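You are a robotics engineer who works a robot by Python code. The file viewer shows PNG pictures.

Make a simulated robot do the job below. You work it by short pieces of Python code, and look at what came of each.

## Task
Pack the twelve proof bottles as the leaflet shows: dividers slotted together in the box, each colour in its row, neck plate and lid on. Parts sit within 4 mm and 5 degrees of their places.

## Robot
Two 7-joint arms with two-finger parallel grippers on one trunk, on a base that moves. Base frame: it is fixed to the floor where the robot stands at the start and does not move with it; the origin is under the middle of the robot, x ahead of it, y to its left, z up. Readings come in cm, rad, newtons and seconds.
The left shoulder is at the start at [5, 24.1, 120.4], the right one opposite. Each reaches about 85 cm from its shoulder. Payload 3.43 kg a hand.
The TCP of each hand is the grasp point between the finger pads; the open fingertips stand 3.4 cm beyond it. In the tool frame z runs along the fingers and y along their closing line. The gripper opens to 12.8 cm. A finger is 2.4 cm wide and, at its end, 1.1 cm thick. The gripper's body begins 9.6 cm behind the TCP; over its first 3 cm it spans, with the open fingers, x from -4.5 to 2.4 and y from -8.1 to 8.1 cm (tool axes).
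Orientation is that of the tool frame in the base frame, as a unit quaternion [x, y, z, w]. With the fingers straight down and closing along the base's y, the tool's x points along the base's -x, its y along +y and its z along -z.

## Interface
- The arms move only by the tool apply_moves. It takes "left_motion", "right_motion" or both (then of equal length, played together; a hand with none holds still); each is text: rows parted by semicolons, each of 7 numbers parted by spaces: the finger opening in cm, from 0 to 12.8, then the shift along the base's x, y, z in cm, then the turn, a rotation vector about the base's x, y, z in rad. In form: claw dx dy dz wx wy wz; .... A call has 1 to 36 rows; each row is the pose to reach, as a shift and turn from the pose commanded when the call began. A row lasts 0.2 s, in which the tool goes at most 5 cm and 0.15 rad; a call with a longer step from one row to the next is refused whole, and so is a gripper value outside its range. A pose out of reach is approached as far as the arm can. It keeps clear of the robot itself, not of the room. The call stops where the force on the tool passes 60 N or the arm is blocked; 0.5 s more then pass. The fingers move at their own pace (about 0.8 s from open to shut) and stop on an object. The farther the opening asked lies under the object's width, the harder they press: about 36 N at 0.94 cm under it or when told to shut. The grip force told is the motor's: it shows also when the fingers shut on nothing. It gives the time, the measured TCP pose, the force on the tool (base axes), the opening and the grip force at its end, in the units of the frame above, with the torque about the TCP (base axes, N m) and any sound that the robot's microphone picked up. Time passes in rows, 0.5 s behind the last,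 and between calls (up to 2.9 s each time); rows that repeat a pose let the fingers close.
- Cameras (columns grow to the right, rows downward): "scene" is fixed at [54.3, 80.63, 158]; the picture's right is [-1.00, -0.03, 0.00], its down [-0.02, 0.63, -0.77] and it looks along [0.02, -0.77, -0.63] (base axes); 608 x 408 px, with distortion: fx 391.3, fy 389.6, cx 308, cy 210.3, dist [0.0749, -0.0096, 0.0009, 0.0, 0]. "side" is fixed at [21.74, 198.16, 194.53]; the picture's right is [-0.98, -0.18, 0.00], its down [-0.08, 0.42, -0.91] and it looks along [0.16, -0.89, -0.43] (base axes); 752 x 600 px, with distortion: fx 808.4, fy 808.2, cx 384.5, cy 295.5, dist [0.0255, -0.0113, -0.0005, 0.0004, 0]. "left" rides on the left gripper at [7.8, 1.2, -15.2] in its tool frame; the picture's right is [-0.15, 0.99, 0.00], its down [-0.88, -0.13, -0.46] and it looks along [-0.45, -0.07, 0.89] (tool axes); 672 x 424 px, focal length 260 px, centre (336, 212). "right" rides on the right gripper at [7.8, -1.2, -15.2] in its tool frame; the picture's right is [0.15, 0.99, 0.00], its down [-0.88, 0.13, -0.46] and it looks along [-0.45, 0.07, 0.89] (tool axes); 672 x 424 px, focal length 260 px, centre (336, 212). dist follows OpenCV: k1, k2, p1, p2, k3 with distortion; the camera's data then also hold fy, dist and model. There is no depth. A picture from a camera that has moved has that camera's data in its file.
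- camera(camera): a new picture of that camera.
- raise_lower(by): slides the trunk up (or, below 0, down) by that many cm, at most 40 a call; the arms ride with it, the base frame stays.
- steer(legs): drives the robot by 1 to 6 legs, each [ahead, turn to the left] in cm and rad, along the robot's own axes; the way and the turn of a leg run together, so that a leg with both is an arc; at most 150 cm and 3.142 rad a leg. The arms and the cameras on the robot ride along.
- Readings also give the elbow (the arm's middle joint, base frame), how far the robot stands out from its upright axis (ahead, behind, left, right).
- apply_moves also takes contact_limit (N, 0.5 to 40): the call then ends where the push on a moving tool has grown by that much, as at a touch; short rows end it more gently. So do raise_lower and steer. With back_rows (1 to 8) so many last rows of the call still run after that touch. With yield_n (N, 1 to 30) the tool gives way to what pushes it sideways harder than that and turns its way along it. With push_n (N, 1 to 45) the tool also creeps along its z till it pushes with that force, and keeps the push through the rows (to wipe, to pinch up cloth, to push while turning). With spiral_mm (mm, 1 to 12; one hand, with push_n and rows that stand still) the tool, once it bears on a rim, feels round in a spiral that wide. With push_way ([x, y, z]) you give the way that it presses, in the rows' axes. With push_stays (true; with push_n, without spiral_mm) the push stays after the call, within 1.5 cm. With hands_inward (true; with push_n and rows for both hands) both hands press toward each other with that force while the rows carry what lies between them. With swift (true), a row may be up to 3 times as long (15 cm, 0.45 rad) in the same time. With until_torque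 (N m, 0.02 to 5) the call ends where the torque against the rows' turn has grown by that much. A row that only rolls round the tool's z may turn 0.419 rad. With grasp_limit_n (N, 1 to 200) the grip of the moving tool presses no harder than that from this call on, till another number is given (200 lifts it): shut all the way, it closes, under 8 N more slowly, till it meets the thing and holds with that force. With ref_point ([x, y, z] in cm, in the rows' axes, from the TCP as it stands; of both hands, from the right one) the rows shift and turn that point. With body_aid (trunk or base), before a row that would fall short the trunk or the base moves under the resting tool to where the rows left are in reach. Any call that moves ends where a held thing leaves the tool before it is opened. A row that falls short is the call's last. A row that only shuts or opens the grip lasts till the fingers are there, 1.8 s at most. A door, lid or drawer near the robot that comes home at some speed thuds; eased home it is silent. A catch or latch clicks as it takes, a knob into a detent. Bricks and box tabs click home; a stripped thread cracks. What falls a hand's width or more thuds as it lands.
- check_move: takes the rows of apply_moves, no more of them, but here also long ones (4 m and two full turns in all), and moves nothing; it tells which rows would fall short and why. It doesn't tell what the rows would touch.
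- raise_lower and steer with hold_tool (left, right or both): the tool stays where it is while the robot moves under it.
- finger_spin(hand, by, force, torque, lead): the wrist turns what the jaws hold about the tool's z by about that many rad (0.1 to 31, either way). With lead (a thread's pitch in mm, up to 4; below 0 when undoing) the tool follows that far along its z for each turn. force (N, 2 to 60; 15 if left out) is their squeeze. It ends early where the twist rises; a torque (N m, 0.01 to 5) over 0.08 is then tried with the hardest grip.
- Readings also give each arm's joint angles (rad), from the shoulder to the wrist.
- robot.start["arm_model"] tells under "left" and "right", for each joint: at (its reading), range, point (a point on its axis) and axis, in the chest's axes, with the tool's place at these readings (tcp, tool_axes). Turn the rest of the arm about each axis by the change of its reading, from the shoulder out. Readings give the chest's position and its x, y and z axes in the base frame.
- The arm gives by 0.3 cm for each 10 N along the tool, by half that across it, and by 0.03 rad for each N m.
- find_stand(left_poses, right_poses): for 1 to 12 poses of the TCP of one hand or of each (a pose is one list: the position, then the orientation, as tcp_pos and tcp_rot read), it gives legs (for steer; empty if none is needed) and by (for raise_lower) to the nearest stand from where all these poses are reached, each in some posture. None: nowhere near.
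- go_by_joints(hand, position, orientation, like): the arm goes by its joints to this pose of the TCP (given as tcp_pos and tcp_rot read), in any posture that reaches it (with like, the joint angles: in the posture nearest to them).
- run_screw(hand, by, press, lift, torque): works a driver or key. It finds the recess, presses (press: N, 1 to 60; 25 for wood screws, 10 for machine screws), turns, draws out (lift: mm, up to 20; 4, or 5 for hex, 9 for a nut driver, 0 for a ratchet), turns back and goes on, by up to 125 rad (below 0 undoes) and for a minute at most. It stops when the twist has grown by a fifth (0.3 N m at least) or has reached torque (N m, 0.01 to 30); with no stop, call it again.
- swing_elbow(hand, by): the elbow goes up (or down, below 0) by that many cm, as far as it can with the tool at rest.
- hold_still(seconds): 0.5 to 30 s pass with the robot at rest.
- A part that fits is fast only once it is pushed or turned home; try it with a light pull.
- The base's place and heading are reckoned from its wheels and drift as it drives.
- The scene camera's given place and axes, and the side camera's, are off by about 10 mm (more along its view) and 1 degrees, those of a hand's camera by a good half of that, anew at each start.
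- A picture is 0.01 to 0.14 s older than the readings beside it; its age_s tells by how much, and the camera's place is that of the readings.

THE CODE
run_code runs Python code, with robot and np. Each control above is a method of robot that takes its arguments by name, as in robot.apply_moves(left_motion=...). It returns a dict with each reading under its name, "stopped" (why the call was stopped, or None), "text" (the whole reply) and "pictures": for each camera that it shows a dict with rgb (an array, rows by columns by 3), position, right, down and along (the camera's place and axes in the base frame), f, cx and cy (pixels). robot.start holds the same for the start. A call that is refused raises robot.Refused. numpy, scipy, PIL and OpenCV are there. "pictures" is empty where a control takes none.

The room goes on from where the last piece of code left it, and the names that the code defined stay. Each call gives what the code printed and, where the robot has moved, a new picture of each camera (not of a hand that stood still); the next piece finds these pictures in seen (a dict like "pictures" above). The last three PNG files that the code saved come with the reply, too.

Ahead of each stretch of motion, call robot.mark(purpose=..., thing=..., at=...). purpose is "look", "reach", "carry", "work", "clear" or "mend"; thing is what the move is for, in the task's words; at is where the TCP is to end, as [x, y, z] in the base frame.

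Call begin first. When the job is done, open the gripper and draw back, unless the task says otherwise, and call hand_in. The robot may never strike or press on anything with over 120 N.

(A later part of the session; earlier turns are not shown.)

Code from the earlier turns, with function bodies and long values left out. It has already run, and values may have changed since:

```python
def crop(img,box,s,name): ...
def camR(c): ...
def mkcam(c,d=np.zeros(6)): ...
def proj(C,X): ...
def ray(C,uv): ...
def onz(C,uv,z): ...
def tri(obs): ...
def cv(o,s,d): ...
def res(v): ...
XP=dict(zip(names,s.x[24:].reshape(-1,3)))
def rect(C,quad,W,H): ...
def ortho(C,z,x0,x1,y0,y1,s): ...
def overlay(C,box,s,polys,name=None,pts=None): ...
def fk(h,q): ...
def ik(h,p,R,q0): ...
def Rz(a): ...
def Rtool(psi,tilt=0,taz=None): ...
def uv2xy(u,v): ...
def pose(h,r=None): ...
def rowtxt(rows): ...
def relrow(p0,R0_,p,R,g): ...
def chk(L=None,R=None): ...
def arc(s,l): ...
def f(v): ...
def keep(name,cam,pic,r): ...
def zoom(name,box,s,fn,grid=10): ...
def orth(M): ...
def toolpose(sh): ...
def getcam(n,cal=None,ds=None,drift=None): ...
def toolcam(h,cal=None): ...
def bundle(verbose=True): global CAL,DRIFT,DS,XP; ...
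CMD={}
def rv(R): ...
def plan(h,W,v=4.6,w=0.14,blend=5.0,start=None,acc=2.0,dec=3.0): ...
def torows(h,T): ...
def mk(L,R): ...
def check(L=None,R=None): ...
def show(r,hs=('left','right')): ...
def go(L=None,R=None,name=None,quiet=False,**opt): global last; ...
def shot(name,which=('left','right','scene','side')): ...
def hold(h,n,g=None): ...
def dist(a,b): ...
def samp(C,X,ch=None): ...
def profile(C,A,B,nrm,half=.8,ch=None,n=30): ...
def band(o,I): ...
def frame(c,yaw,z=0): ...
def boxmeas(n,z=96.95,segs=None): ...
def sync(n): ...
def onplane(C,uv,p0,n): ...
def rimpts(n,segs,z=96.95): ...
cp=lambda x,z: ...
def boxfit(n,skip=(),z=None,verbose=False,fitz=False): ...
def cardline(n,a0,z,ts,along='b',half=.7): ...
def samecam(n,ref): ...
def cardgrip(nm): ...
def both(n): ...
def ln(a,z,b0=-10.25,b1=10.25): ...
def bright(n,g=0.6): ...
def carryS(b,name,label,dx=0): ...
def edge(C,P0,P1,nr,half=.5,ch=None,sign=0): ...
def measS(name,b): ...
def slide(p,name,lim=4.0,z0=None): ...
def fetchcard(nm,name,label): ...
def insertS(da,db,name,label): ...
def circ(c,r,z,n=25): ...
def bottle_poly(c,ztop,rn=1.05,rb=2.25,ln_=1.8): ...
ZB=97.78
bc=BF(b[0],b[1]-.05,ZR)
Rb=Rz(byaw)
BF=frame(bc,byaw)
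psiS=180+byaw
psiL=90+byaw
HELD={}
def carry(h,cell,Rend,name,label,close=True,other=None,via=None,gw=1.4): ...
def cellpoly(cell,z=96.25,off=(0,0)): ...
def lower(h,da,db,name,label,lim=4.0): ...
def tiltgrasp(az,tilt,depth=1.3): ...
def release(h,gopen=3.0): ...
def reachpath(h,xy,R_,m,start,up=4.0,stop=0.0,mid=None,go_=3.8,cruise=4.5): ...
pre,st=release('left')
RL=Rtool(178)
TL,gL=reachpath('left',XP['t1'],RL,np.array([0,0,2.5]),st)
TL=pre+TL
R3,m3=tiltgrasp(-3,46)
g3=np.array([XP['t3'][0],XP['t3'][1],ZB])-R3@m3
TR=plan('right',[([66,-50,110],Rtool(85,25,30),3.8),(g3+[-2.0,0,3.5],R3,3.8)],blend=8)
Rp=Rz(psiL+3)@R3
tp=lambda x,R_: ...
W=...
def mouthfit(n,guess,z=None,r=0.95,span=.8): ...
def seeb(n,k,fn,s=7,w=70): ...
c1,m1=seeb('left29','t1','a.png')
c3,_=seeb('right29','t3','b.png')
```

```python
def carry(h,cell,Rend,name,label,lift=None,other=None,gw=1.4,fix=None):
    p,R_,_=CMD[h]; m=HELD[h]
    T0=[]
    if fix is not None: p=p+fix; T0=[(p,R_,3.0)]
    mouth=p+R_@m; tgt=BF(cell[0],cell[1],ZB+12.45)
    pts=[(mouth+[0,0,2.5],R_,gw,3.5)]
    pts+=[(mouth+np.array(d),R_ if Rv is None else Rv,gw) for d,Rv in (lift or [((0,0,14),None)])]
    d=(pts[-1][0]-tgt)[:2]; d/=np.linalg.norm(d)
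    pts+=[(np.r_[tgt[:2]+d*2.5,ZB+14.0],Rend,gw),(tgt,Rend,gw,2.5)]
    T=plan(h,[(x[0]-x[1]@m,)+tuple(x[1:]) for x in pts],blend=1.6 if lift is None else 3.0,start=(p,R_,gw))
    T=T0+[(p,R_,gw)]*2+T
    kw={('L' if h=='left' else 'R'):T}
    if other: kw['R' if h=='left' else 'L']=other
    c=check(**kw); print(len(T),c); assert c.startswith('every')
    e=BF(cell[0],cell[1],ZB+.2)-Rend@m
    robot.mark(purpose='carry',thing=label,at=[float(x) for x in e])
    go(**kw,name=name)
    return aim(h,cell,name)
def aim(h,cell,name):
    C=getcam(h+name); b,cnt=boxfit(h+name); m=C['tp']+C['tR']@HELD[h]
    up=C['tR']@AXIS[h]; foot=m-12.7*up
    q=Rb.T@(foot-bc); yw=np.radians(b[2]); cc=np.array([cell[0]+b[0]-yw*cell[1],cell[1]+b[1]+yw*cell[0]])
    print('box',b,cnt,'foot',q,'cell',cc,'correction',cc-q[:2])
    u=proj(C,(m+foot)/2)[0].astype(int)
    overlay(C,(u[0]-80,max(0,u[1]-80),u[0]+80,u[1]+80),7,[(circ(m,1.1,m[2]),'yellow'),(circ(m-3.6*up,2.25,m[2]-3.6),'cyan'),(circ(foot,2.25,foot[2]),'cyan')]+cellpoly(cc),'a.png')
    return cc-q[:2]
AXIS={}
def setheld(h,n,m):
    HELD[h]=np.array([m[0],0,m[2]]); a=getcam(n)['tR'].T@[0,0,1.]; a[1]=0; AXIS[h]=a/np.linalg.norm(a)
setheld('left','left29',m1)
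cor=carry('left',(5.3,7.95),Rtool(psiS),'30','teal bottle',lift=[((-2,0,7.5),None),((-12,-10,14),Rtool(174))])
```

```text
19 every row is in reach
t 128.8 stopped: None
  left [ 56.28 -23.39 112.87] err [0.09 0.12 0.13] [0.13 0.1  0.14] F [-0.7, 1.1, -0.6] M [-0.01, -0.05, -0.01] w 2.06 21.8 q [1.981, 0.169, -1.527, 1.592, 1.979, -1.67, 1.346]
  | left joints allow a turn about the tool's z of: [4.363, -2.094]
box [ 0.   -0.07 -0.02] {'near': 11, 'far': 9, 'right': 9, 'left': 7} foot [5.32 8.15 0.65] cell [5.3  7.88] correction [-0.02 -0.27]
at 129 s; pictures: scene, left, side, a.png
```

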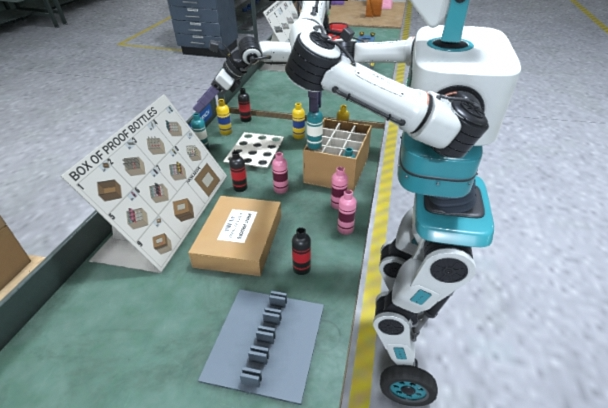

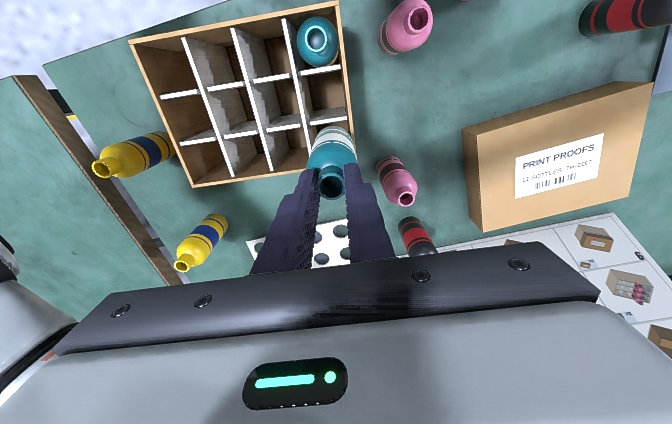

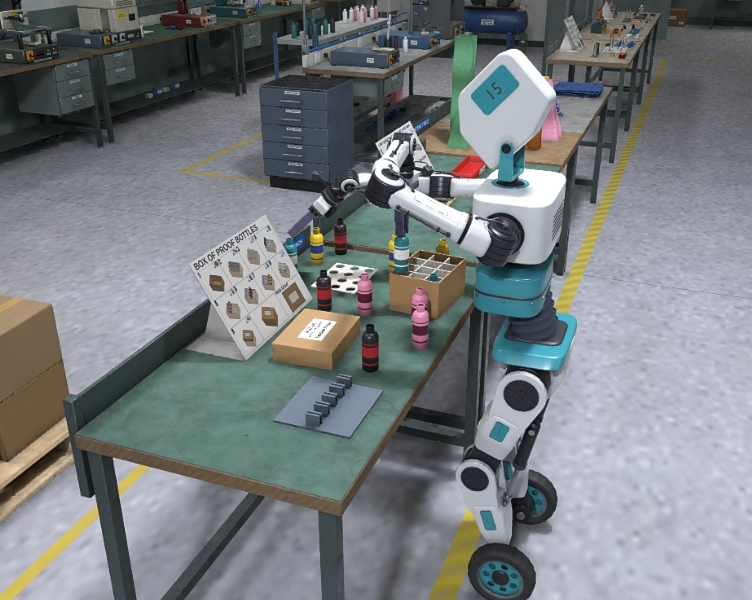

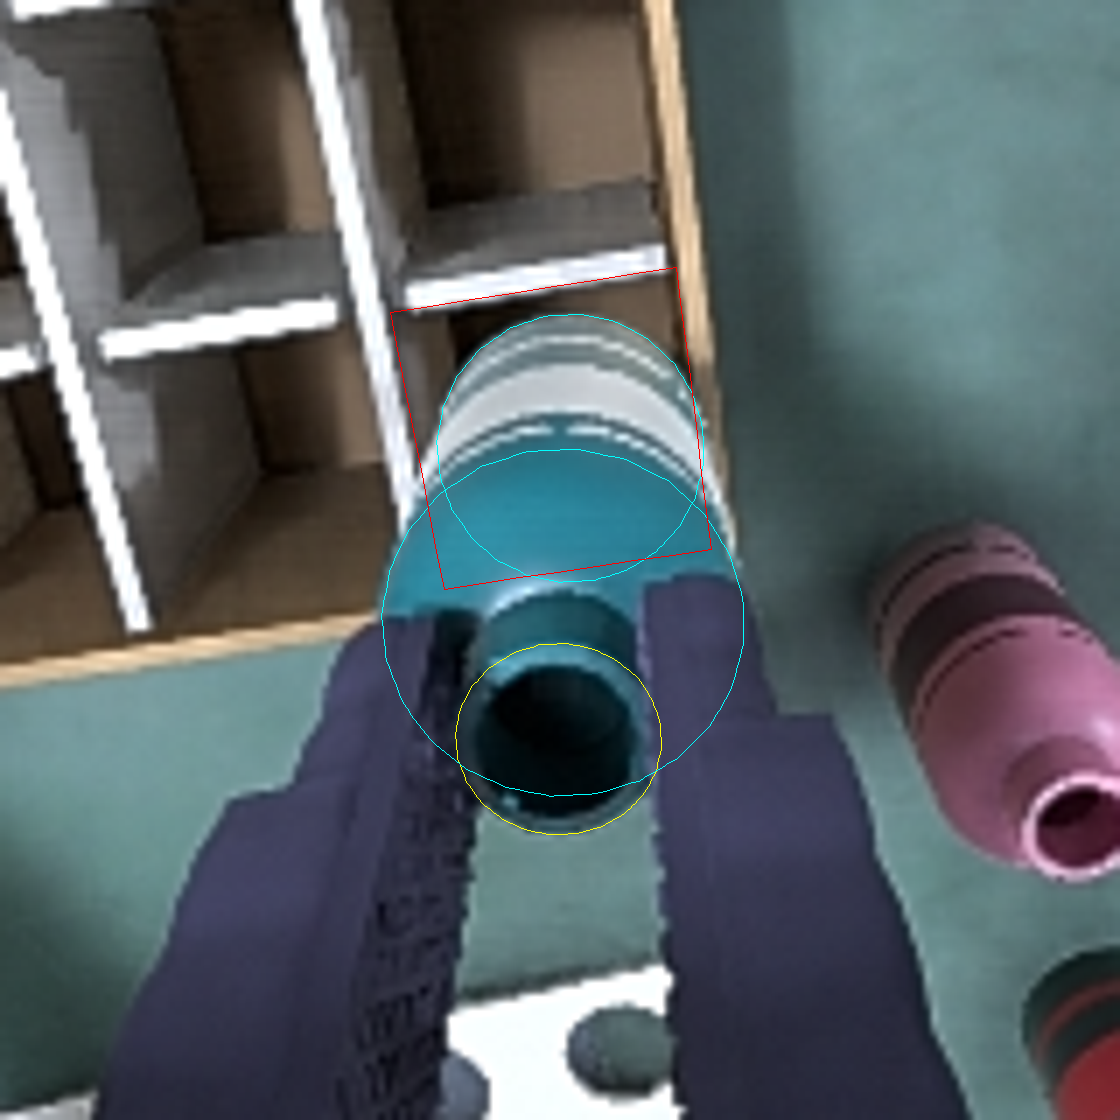

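```python
dz=lower('left',cor[0]-.03,cor[1]+.03,'31','teal bottle')
if abs(dz)<.4:
    pre,st=release('left')
    TL,gL=reachpath('left',XP['p1'],Rtool(psiS),np.array([0,0,2.1]),st); TL=pre+TL
    C=getcam('right29'); err=C['tp']-CMD['right'][0]; print(err)
    g3=np.r_[c3,ZB]-R3@m3-err*.7
    TR=plan('right',[(g3+[-.3,0,1.2],R3,3.8,2.2),(g3,R3,3.8,1.5)],blend=1)
    c=check(TL,TR); print(c); assert c.startswith('every')
    robot.mark(purpose='reach',thing='far teal bottle and first pink bottle',at=[float(x) for x in g3])
    go(TL,TR,name='32')
    cp1,mp1=seeb('left32','p1','a.png'); c3,mt3=seeb('right32','t3','b.png')
```

```text
t 135.1 stopped: stopped in row 29 (left hand): the force on the tool changed by as much as was asked; the commanded pose now lies on the row's line, as far along as the tool got
  left [ 55.92 -23.89 100.7 ] err [0. 0. 0.] [0.   0.   0.14] F [0.2, 1.0, 0.2] M [0.01, -0.01, 0.0] w 2.06 21.5 q [1.792, 0.168, -1.682, 1.716, 1.777, -1.47, 1.417]
  | left joints allow a turn about the tool's z of: [4.363, -2.094]
  | stopped in row 29 (left hand): the force on the tool changed by as much as was asked; the commanded pose now lies on the row's line, as far along as the tool got
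rows 30 z above the expected floor: 0.21
[ 0.05  0.08 -0.16]
left hand would fall short: row 10, 11, 12, 13 (row 10: joint 4 at its end (1 is at the shoulder); short by 0.6 cm and 0.0 rad; the last pose is in reach with the trunk moved by -5.0 cm; with body_aid the robot looks for a place from which the rows are in reach)
Traceback (most recent call last):
  File "code52", line 9, in <module>
    c=check(TL,TR); print(c); assert c.startswith('every')
                                     ~~~~~~~~~~~~^^^^^^^^^
AssertionError
at 135 s; pictures: scene, left, side
```

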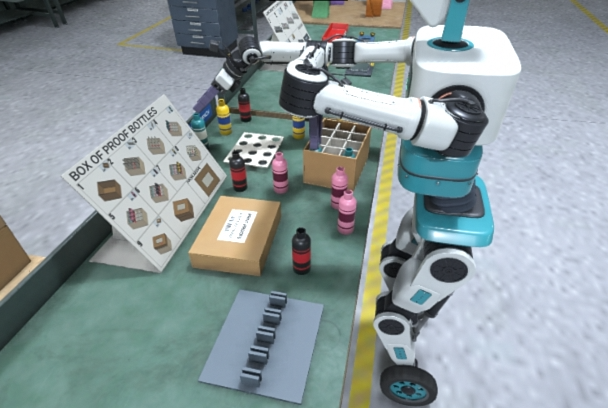

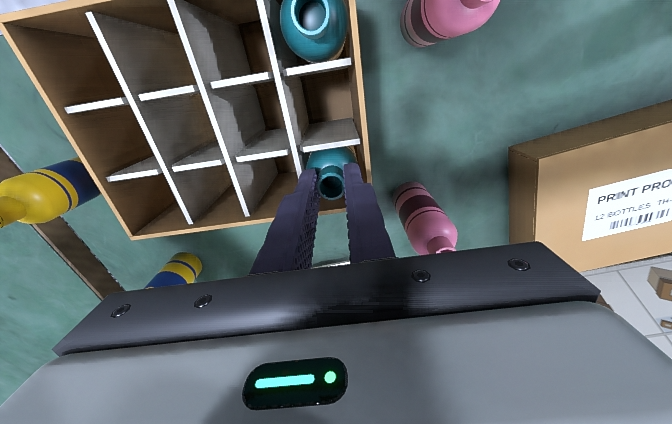

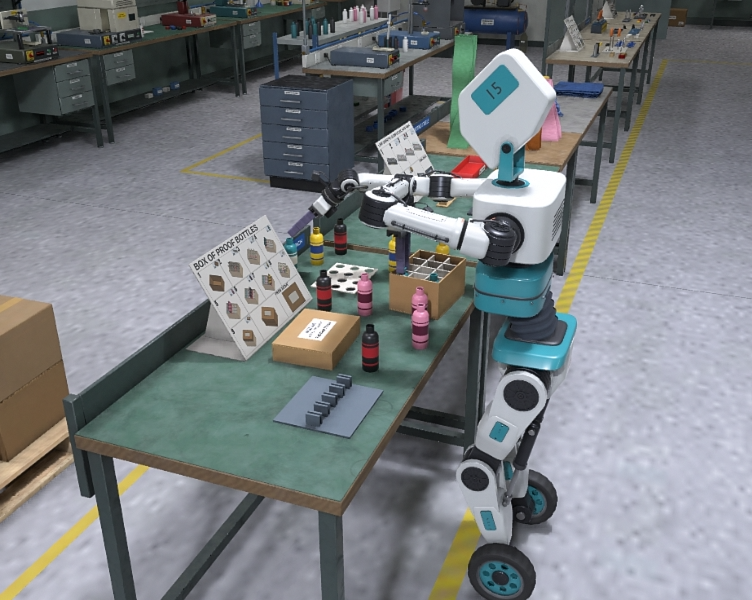

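```python
pre,st=release('left')
RL=Rtool(psiS,10,psiS); mL=np.array([0,0,2.25])
TL,gL=reachpath('left',XP['p1'],RL,mL,st); TL=pre+TL
c=check(TL,TR); print(c); assert c.startswith('every')
robot.mark(purpose='reach',thing='far teal bottle and first pink bottle',at=[float(x) for x in g3])
go(TL,TR,name='32')
cp1,mp1=seeb('left32','p1','a.png'); c3,mt3=seeb('right32','t3','b.png')
```

```text
every row is in reach
t 138.0 stopped: None
  left [ 47.61  -0.28 100.28] err [ 0.03 -0.18  0.28] [-0.05  0.09  0.32] F [-0.2, -1.3, -0.4] M [-0.03, 0.01, 0.02] w 3.69 0.0 q [1.77, 0.96, -1.651, 2.403, 1.88, -1.583, 1.328]
  right [ 95.38 -42.13  99.45] err [ 0.12  0.16 -0.26] [-0.07 -0.05  0.23] F [0.0, -0.1, -0.2] M [0.02, -0.02, 0.04] w 3.79 0.0 q [1.382, 0.127, -1.182, 0.595, -2.251, 0.848, 0.386]
  | left joints allow a turn about the tool's z of: [4.363, -1.745]
  | right joints allow a turn about the tool's z of: [2.793, -3.491]
p1 seen at [47.21 -0.08] expected [47.21  0.02] in tool [0.08 0.04 2.53]
t3 seen at [ 96.86 -42.4 ] expected [ 96.72 -42.28] in tool [-0.21  0.06  2.28]
at 138 s; pictures: scene, right, left, side, a.png, b.png
```

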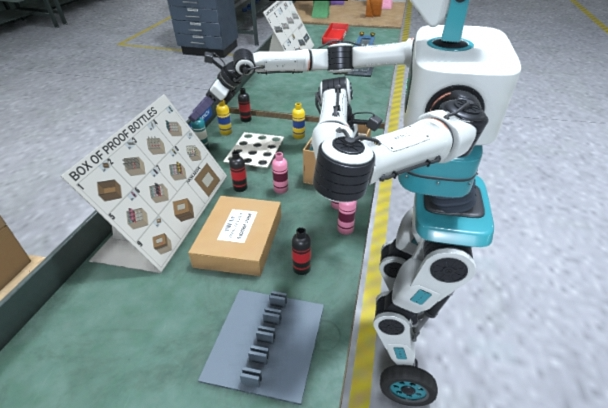

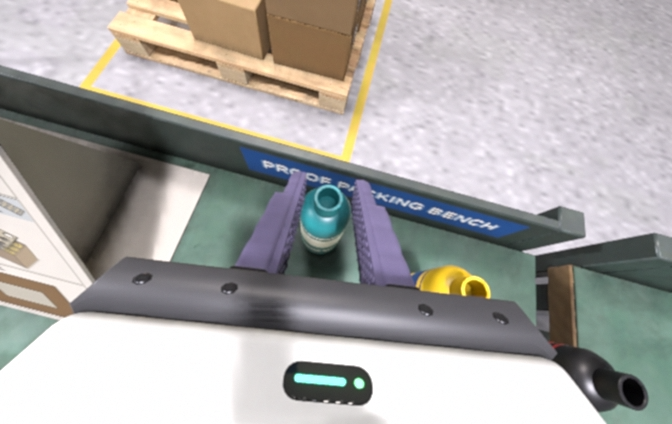

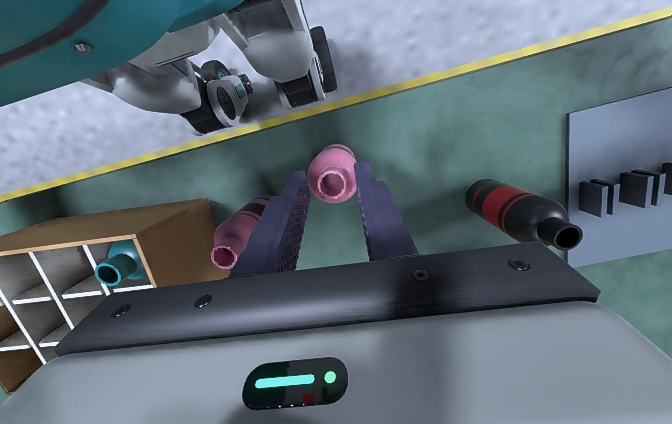

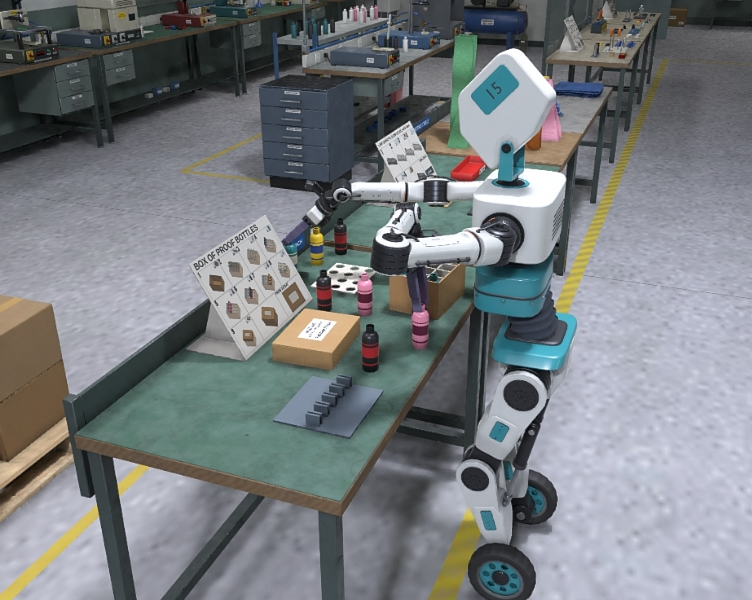

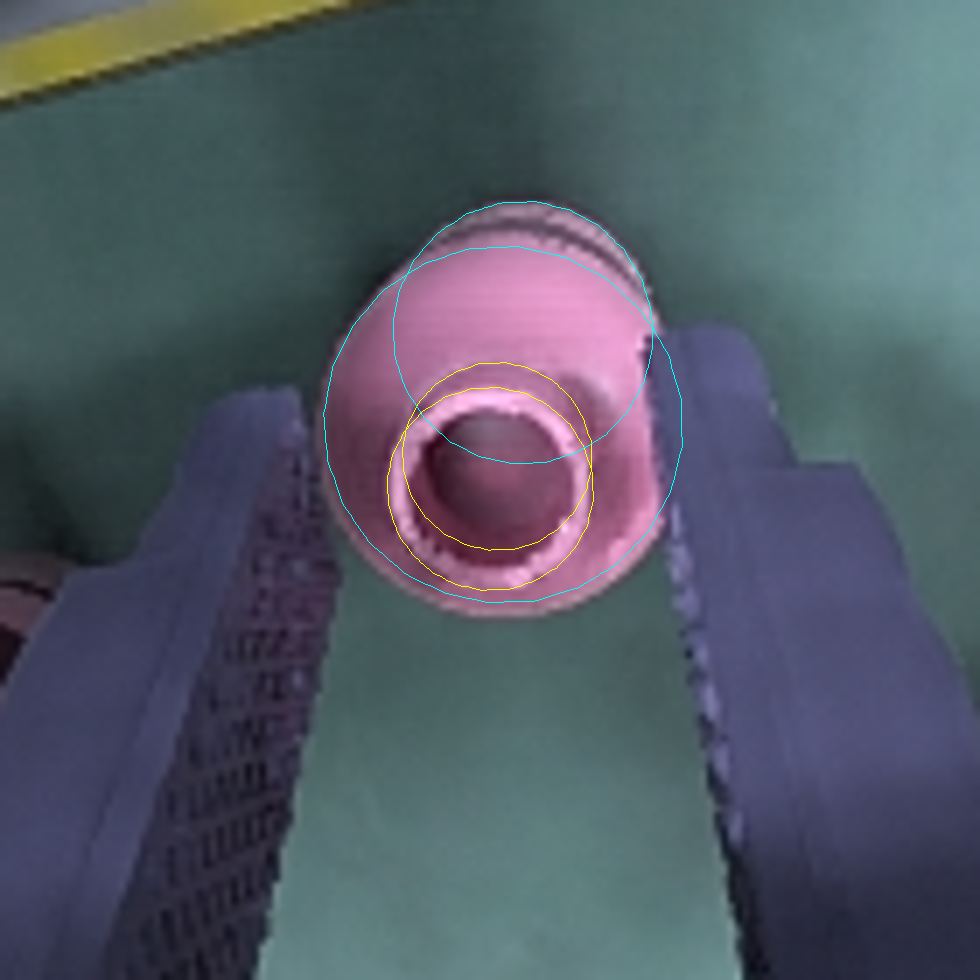

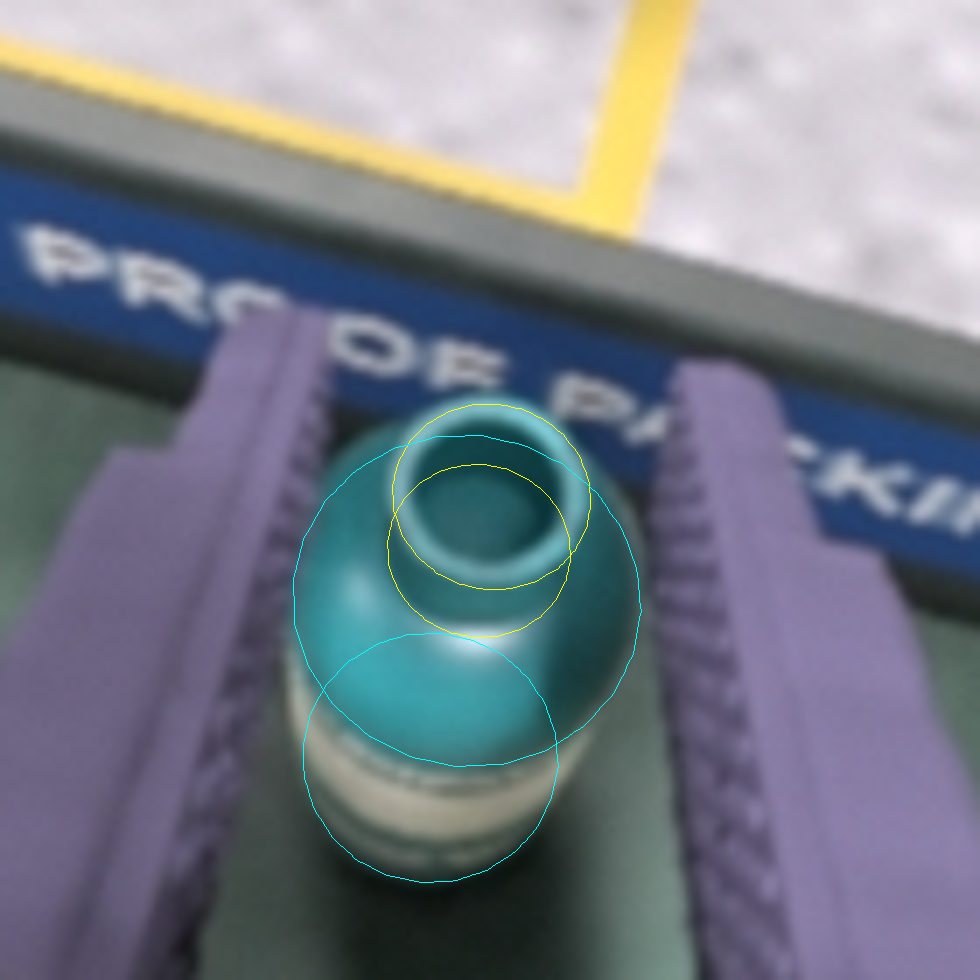

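```python
setheld('right','right32',mt3+[.03,0,0])
Rp=Rz(psiL+3)@R3
cor=carry('right',(0,7.95),Rp,'33','far teal bottle',lift=[((-4,.5,8),None),((-17,5,14),Rz(18)@R3)])
C=getcam('right33'); m=C['tp']+C['tR']@HELD['right']; foot=m-12.7*(C['tR']@AXIS['right'])
overlay(getcam('left33'),(0,180,200,424),5,[(circ(foot,2.25,foot[2]),'cyan')],'b.png')
```

```text
19 every row is in reach
t 142.6 stopped: None
  right [ 50.63 -23.34 111.71] err [-0.11  0.11 -0.23] [ 0.32 -0.26  0.05] F [-0.5, 0.1, -0.3] M [0.01, 0.0, -0.02] w 2.04 24.3 q [1.255, 0.852, -0.911, 2.332, -1.417, 1.206, -0.021]
  | right joints allow a turn about the tool's z of: [2.967, -2.967]
box [-0.06  0.07 -0.38] {'near': 5, 'far': 1, 'right': 0, 'left': 1} foot [-0.04  8.15  0.31] cell [-0.01  8.02] correction [ 0.03 -0.13]
at 143 s; pictures: scene, right, side, a.png, b.png
```

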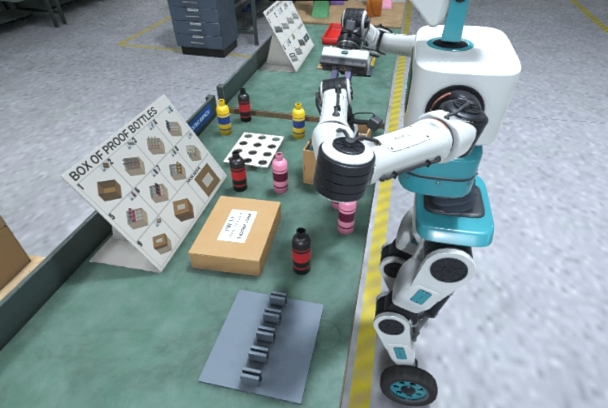

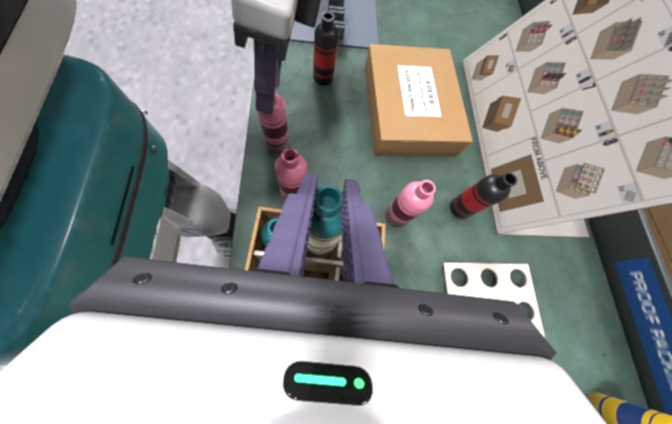

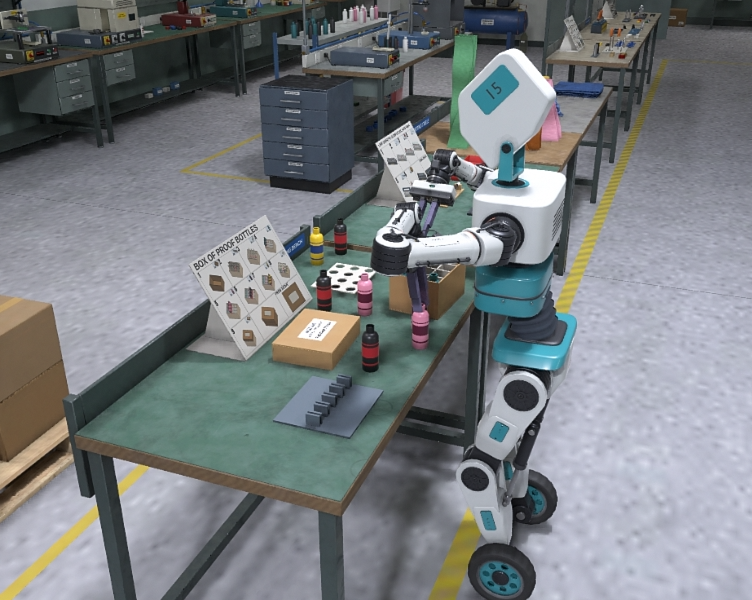

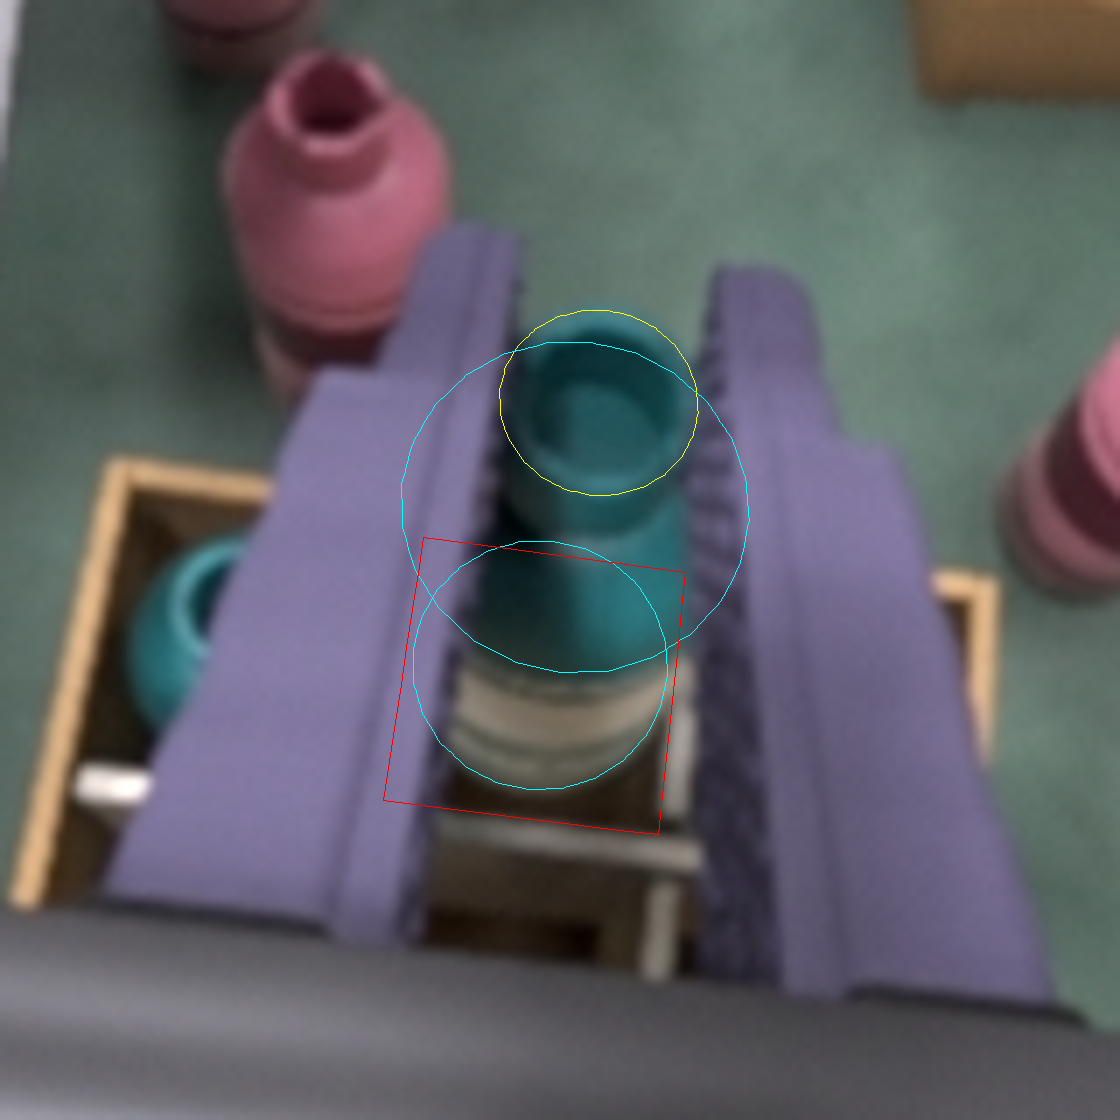

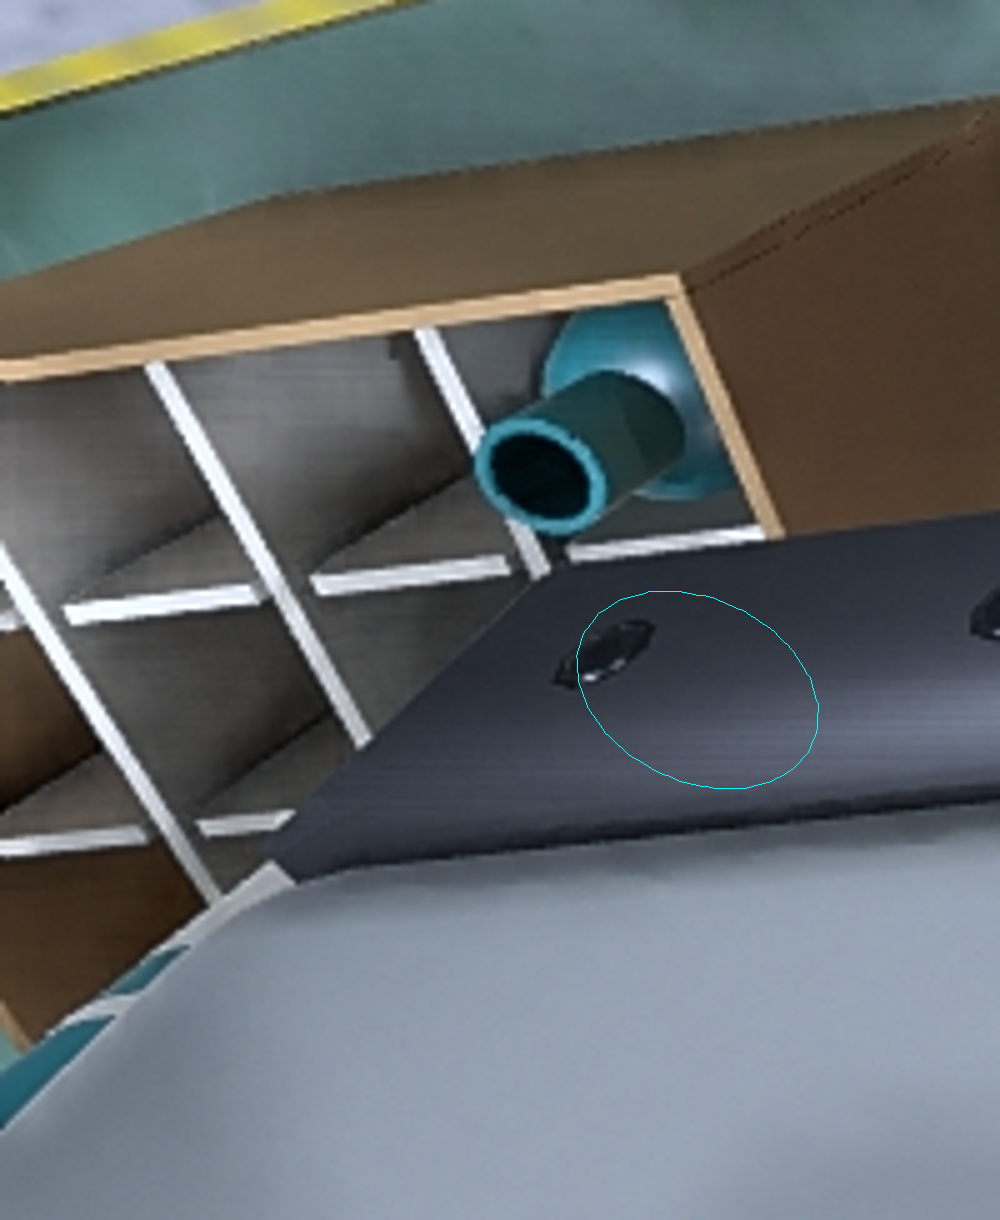

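```python
dz=lower('right',0.0,-.16,'34','far teal bottle')
zoom('right34',(216,130,456,300),5,'a.png')
```

```text
t 148.7 stopped: stopped in row 28 (right hand): the force on the tool changed by as much as was asked; the commanded pose now lies on the row's line, as far along as the tool got
  right [ 50.75 -23.63  99.77] err [0. 0. 0.] [ 0.33 -0.17  0.26] F [0.5, -0.7, 0.8] M [0.0, -0.01, 0.04] w 2.04 24.5 q [0.949, 0.925, -1.065, 2.358, -1.707, 1.012, -0.182]
  | right joints allow a turn about the tool's z of: [3.142, -2.793]
  | stopped in row 28 (right hand): the force on the tool changed by as much as was asked; the commanded pose now lies on the row's line, as far along as the tool got
rows 30 z above the expected floor: 0.08
at 149 s; pictures: scene, right, side, a.png
```

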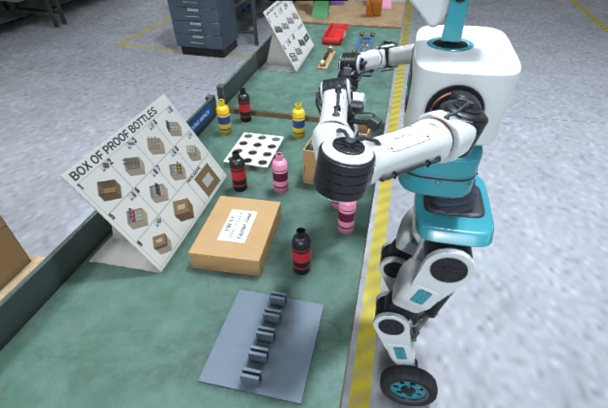

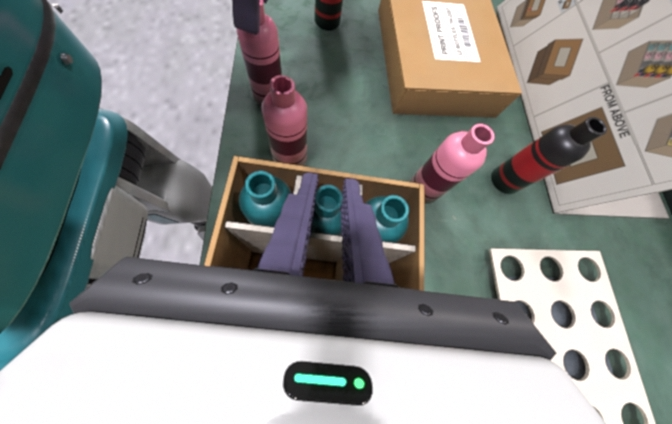

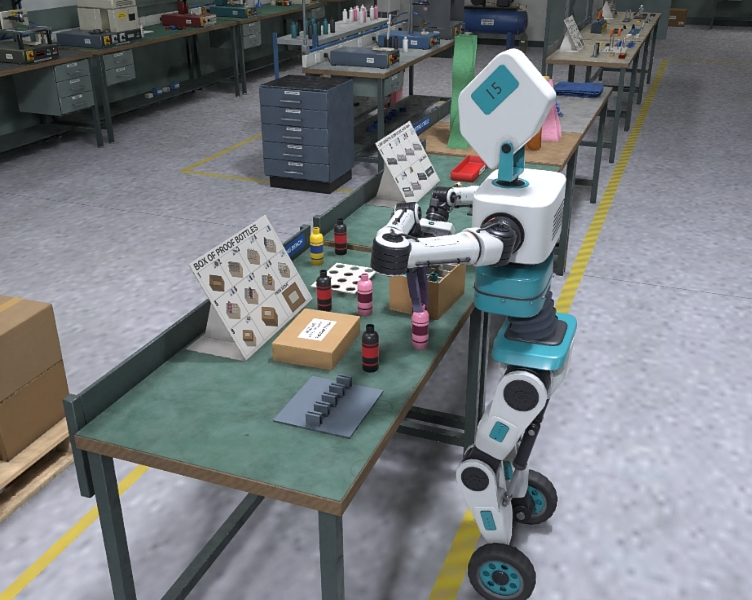

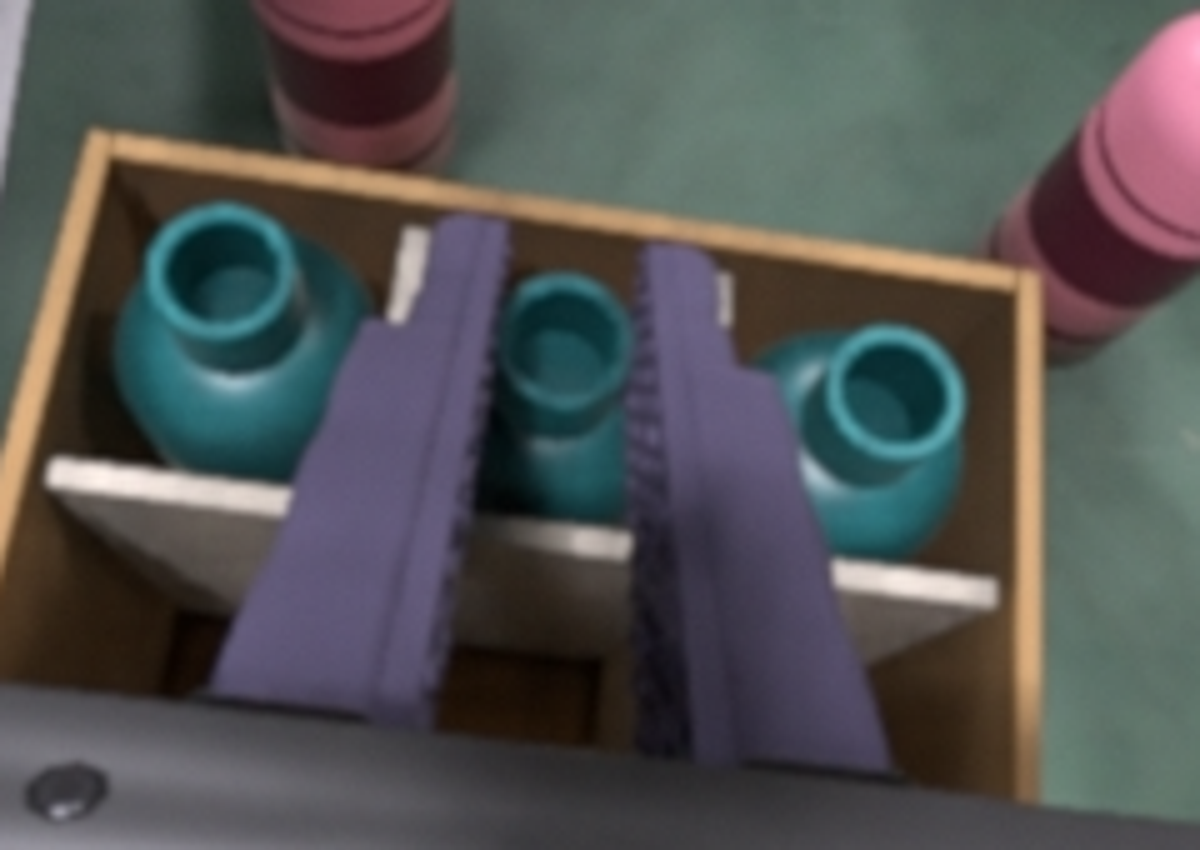

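```python
def tiltgrasp(az,tilt,depth=1.15,x=-.7):
    R_=Rtool(az,tilt,az); m=np.array([x,0,3.35])+R_.T@[0,0,depth]; return R_,m
p,R_,g_=CMD['right']; CMD['right']=(p+[0,.1,-.1],R_,g_)
pre,st=release('right',3.2)
Rk,mk3=tiltgrasp(-21,32)
TR,gk=reachpath('right',XP['k3']+[.15,-.1,0],Rk,mk3,st,up=4.5,mid=[([60,-42,107],Rtool(35,38,35),3.8)]); TR=pre+TR
print(len(TR))
setheld('left','left32',mp1+[0,0,-.3])
cor=carry('left',(-5.3,2.65),Rtool(psiS,10,psiS),'35','pink bottle',other=TR,fix=np.array([0,0,-.3]))
ck3,mk=seeb('right35','k3','b.png')
```

```text
20
15 every row is in reach
t 153.2 stopped: None
  left [ 45.08 -25.65 112.96] err [0.07 0.02 0.55] [-0.05  0.09  0.32] F [-0.8, -0.3, -0.8] M [0.02, 0.0, 0.02] w 2.09 21.6 q [2.044, 0.042, -1.515, 1.669, 2.222, -1.597, 1.546]
  right [ 83.59 -63.82 100.1 ] err [-0.02 -0.14  0.26] [ 0.13 -0.25  0.31] F [-0.2, 0.7, -0.5] M [-0.01, 0.01, -0.01] w 3.76 0.1 q [1.356, 0.59, -1.079, 0.913, -2.173, 1.232, 0.442]
  | left joints allow a turn about the tool's z of: [4.712, -1.92]
  | right joints allow a turn about the tool's z of: [2.793, -3.491]
box [ 0.01 -0.09  0.14] {'near': 13, 'far': 6, 'right': 9, 'left': 9} foot [-5.23  2.61  1.04] cell [-5.3   2.55] correction [-0.07 -0.06]
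k3 seen at [ 84.48 -64.27] expected [ 84.56 -64.01] in tool [-0.37  0.14  2.53]
at 153 s; pictures: scene, right, left, side, a.png, b.png
```

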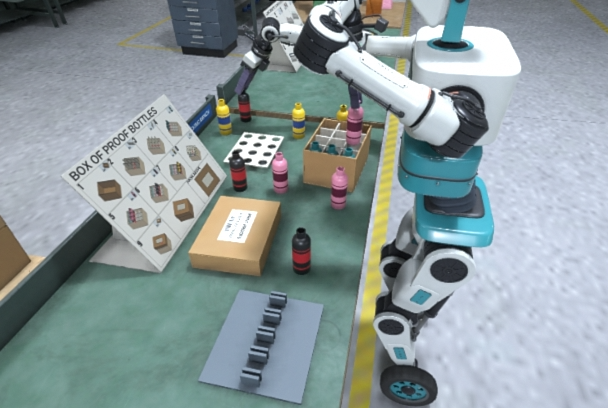

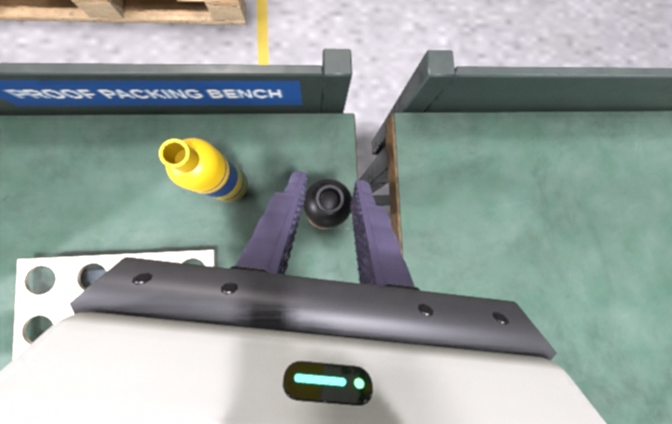

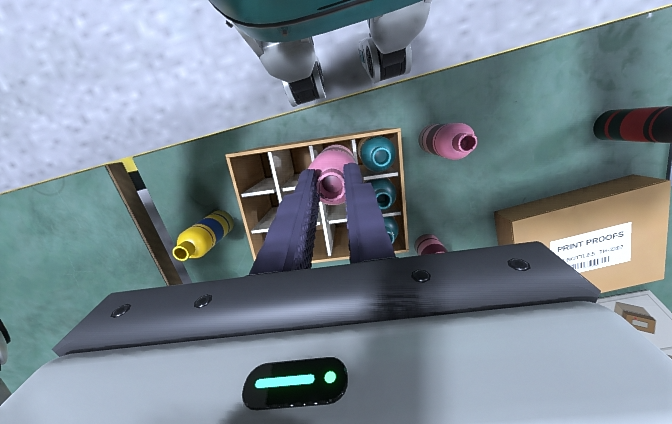

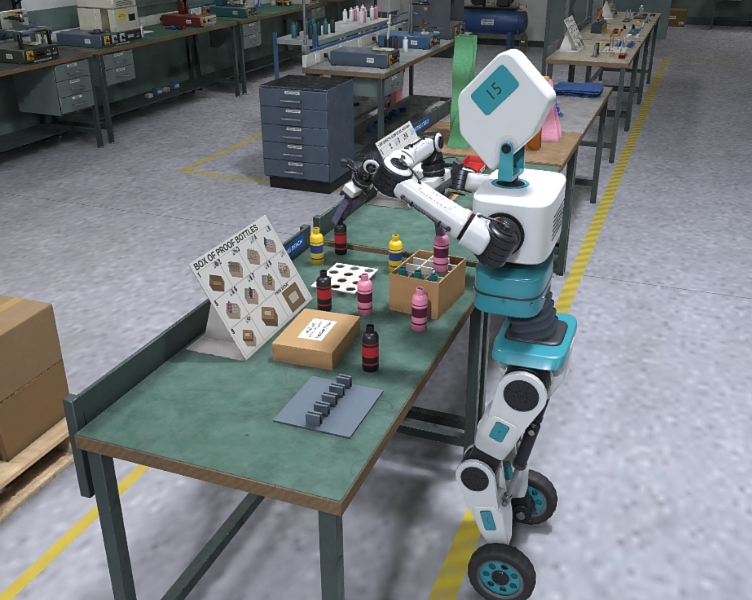

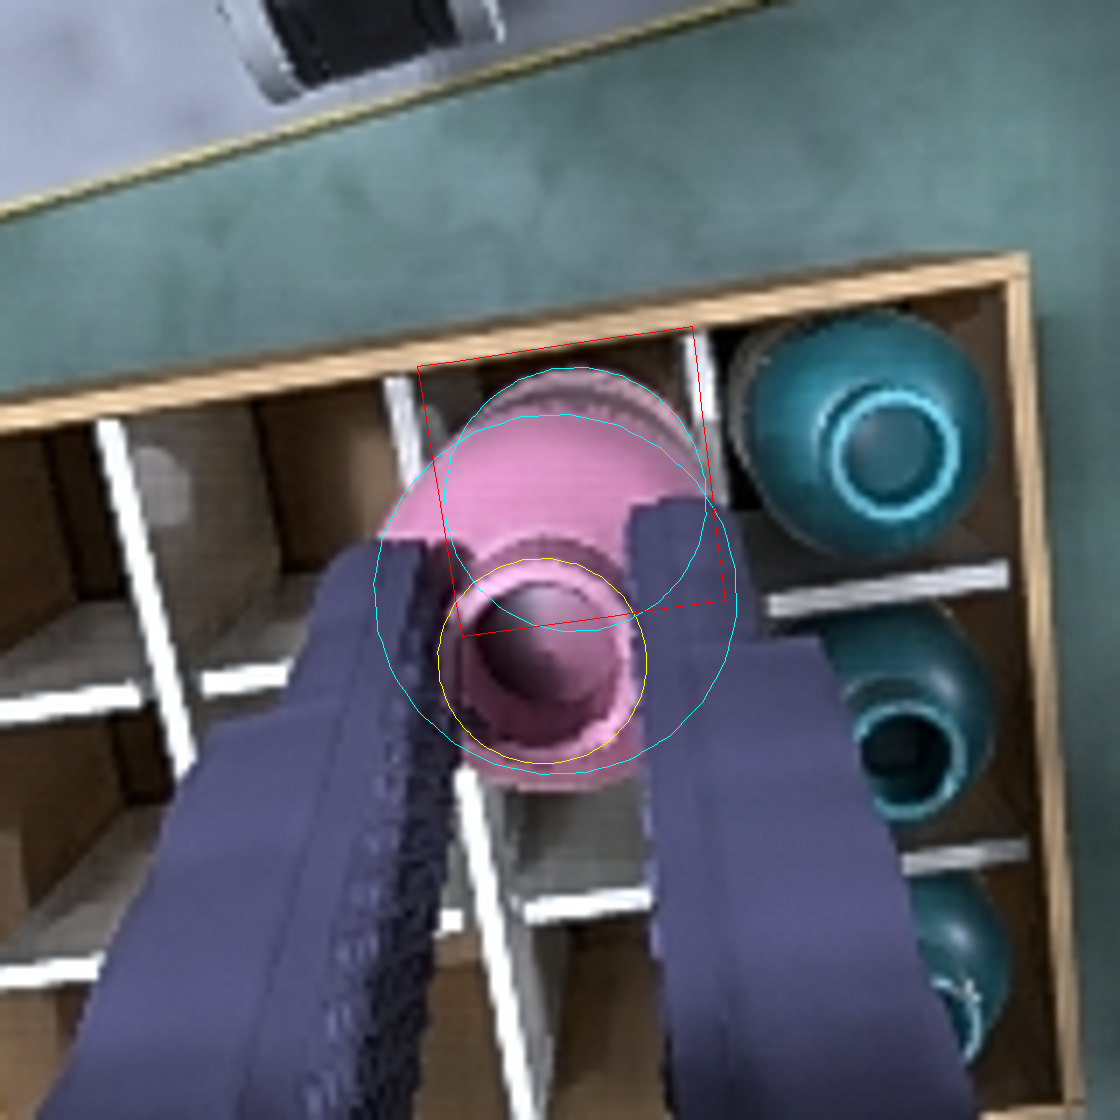

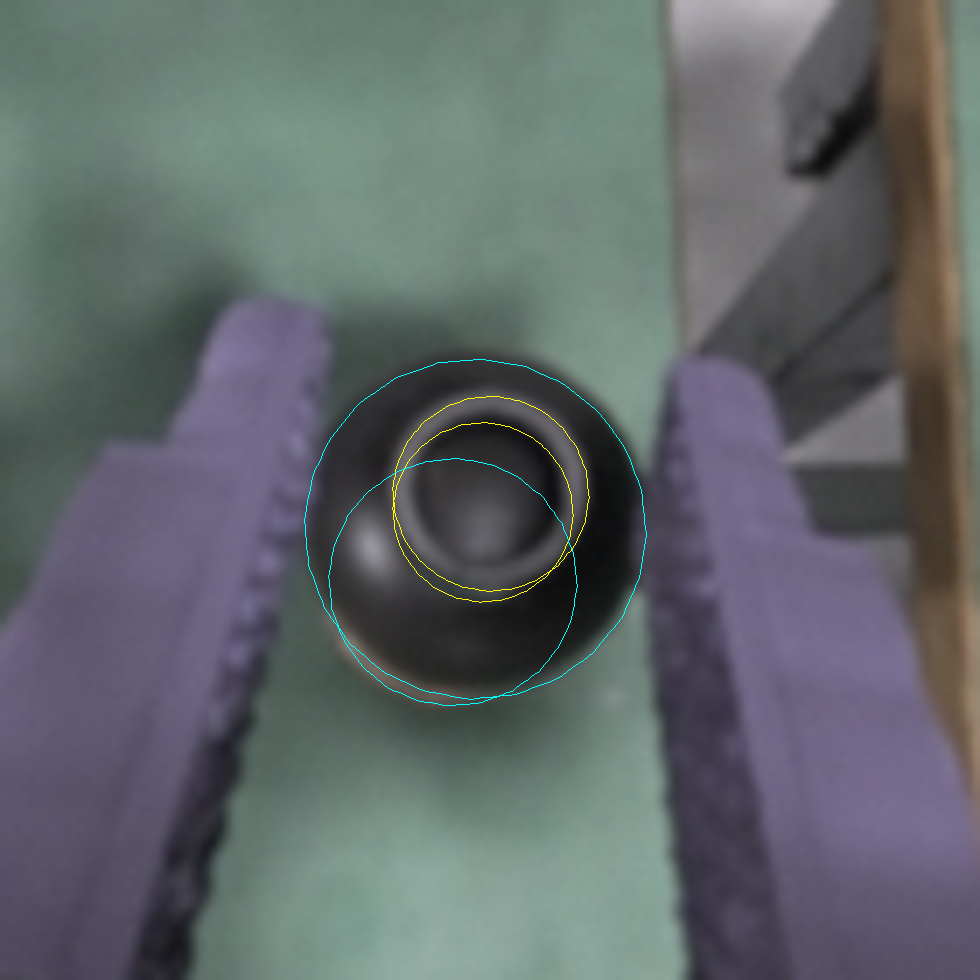

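```python
def rebias(h,n,k=.6):
    C=getcam(n); p,R_,g_=CMD[h]; CMD[h]=(p+k*(C['tp']-p),R_,g_)
rebias('left','left35',.75)
dz=lower('left',cor[0]-.04,cor[1],'36','pink bottle')
assert abs(dz)<.4
def nextL(k,RL,mL,name,label,**kw):
    pre,st=release('left')
    TL,gL=reachpath('left',XP[k],RL,mL,st,**kw); TL=pre+TL
    c=check(TL); print(len(TL),c); assert c.startswith('every')
    robot.mark(purpose='reach',thing=label,at=[float(x) for x in gL])
    go(TL,name=name); c_,m_=seeb('left'+name,k,'b.png'); setheld('left','left'+name,m_); rebias('left','left'+name,.4); return m_
mm=nextL('p2',Rtool(psiS),np.array([0,0,2.15]),'37','second pink bottle')
```

```text
Traceback (most recent call last):
  File "code57", line 5, in <module>
    dz=lower('left',cor[0]-.04,cor[1],'36','pink bottle')
  File "code48", line 7, in lower
    go(**{('L' if h=='left' else 'R'):T},contact_limit=lim,name=name)
    ~~^^^^^^^^^^^^^^^^^^^^^^^^^^^^^^^^^^^^^^^^^^^^^^^^^^^^^^^^^^^^^^^
  File "code13", line 56, in go
    kw,T=mk(L,R); last=robot.apply_moves(**kw,**opt)
         ~~^^^^^
TypeError: 'numpy.ndarray' object is not callable
at 153 s; pictures: none, as the robot has not moved
```

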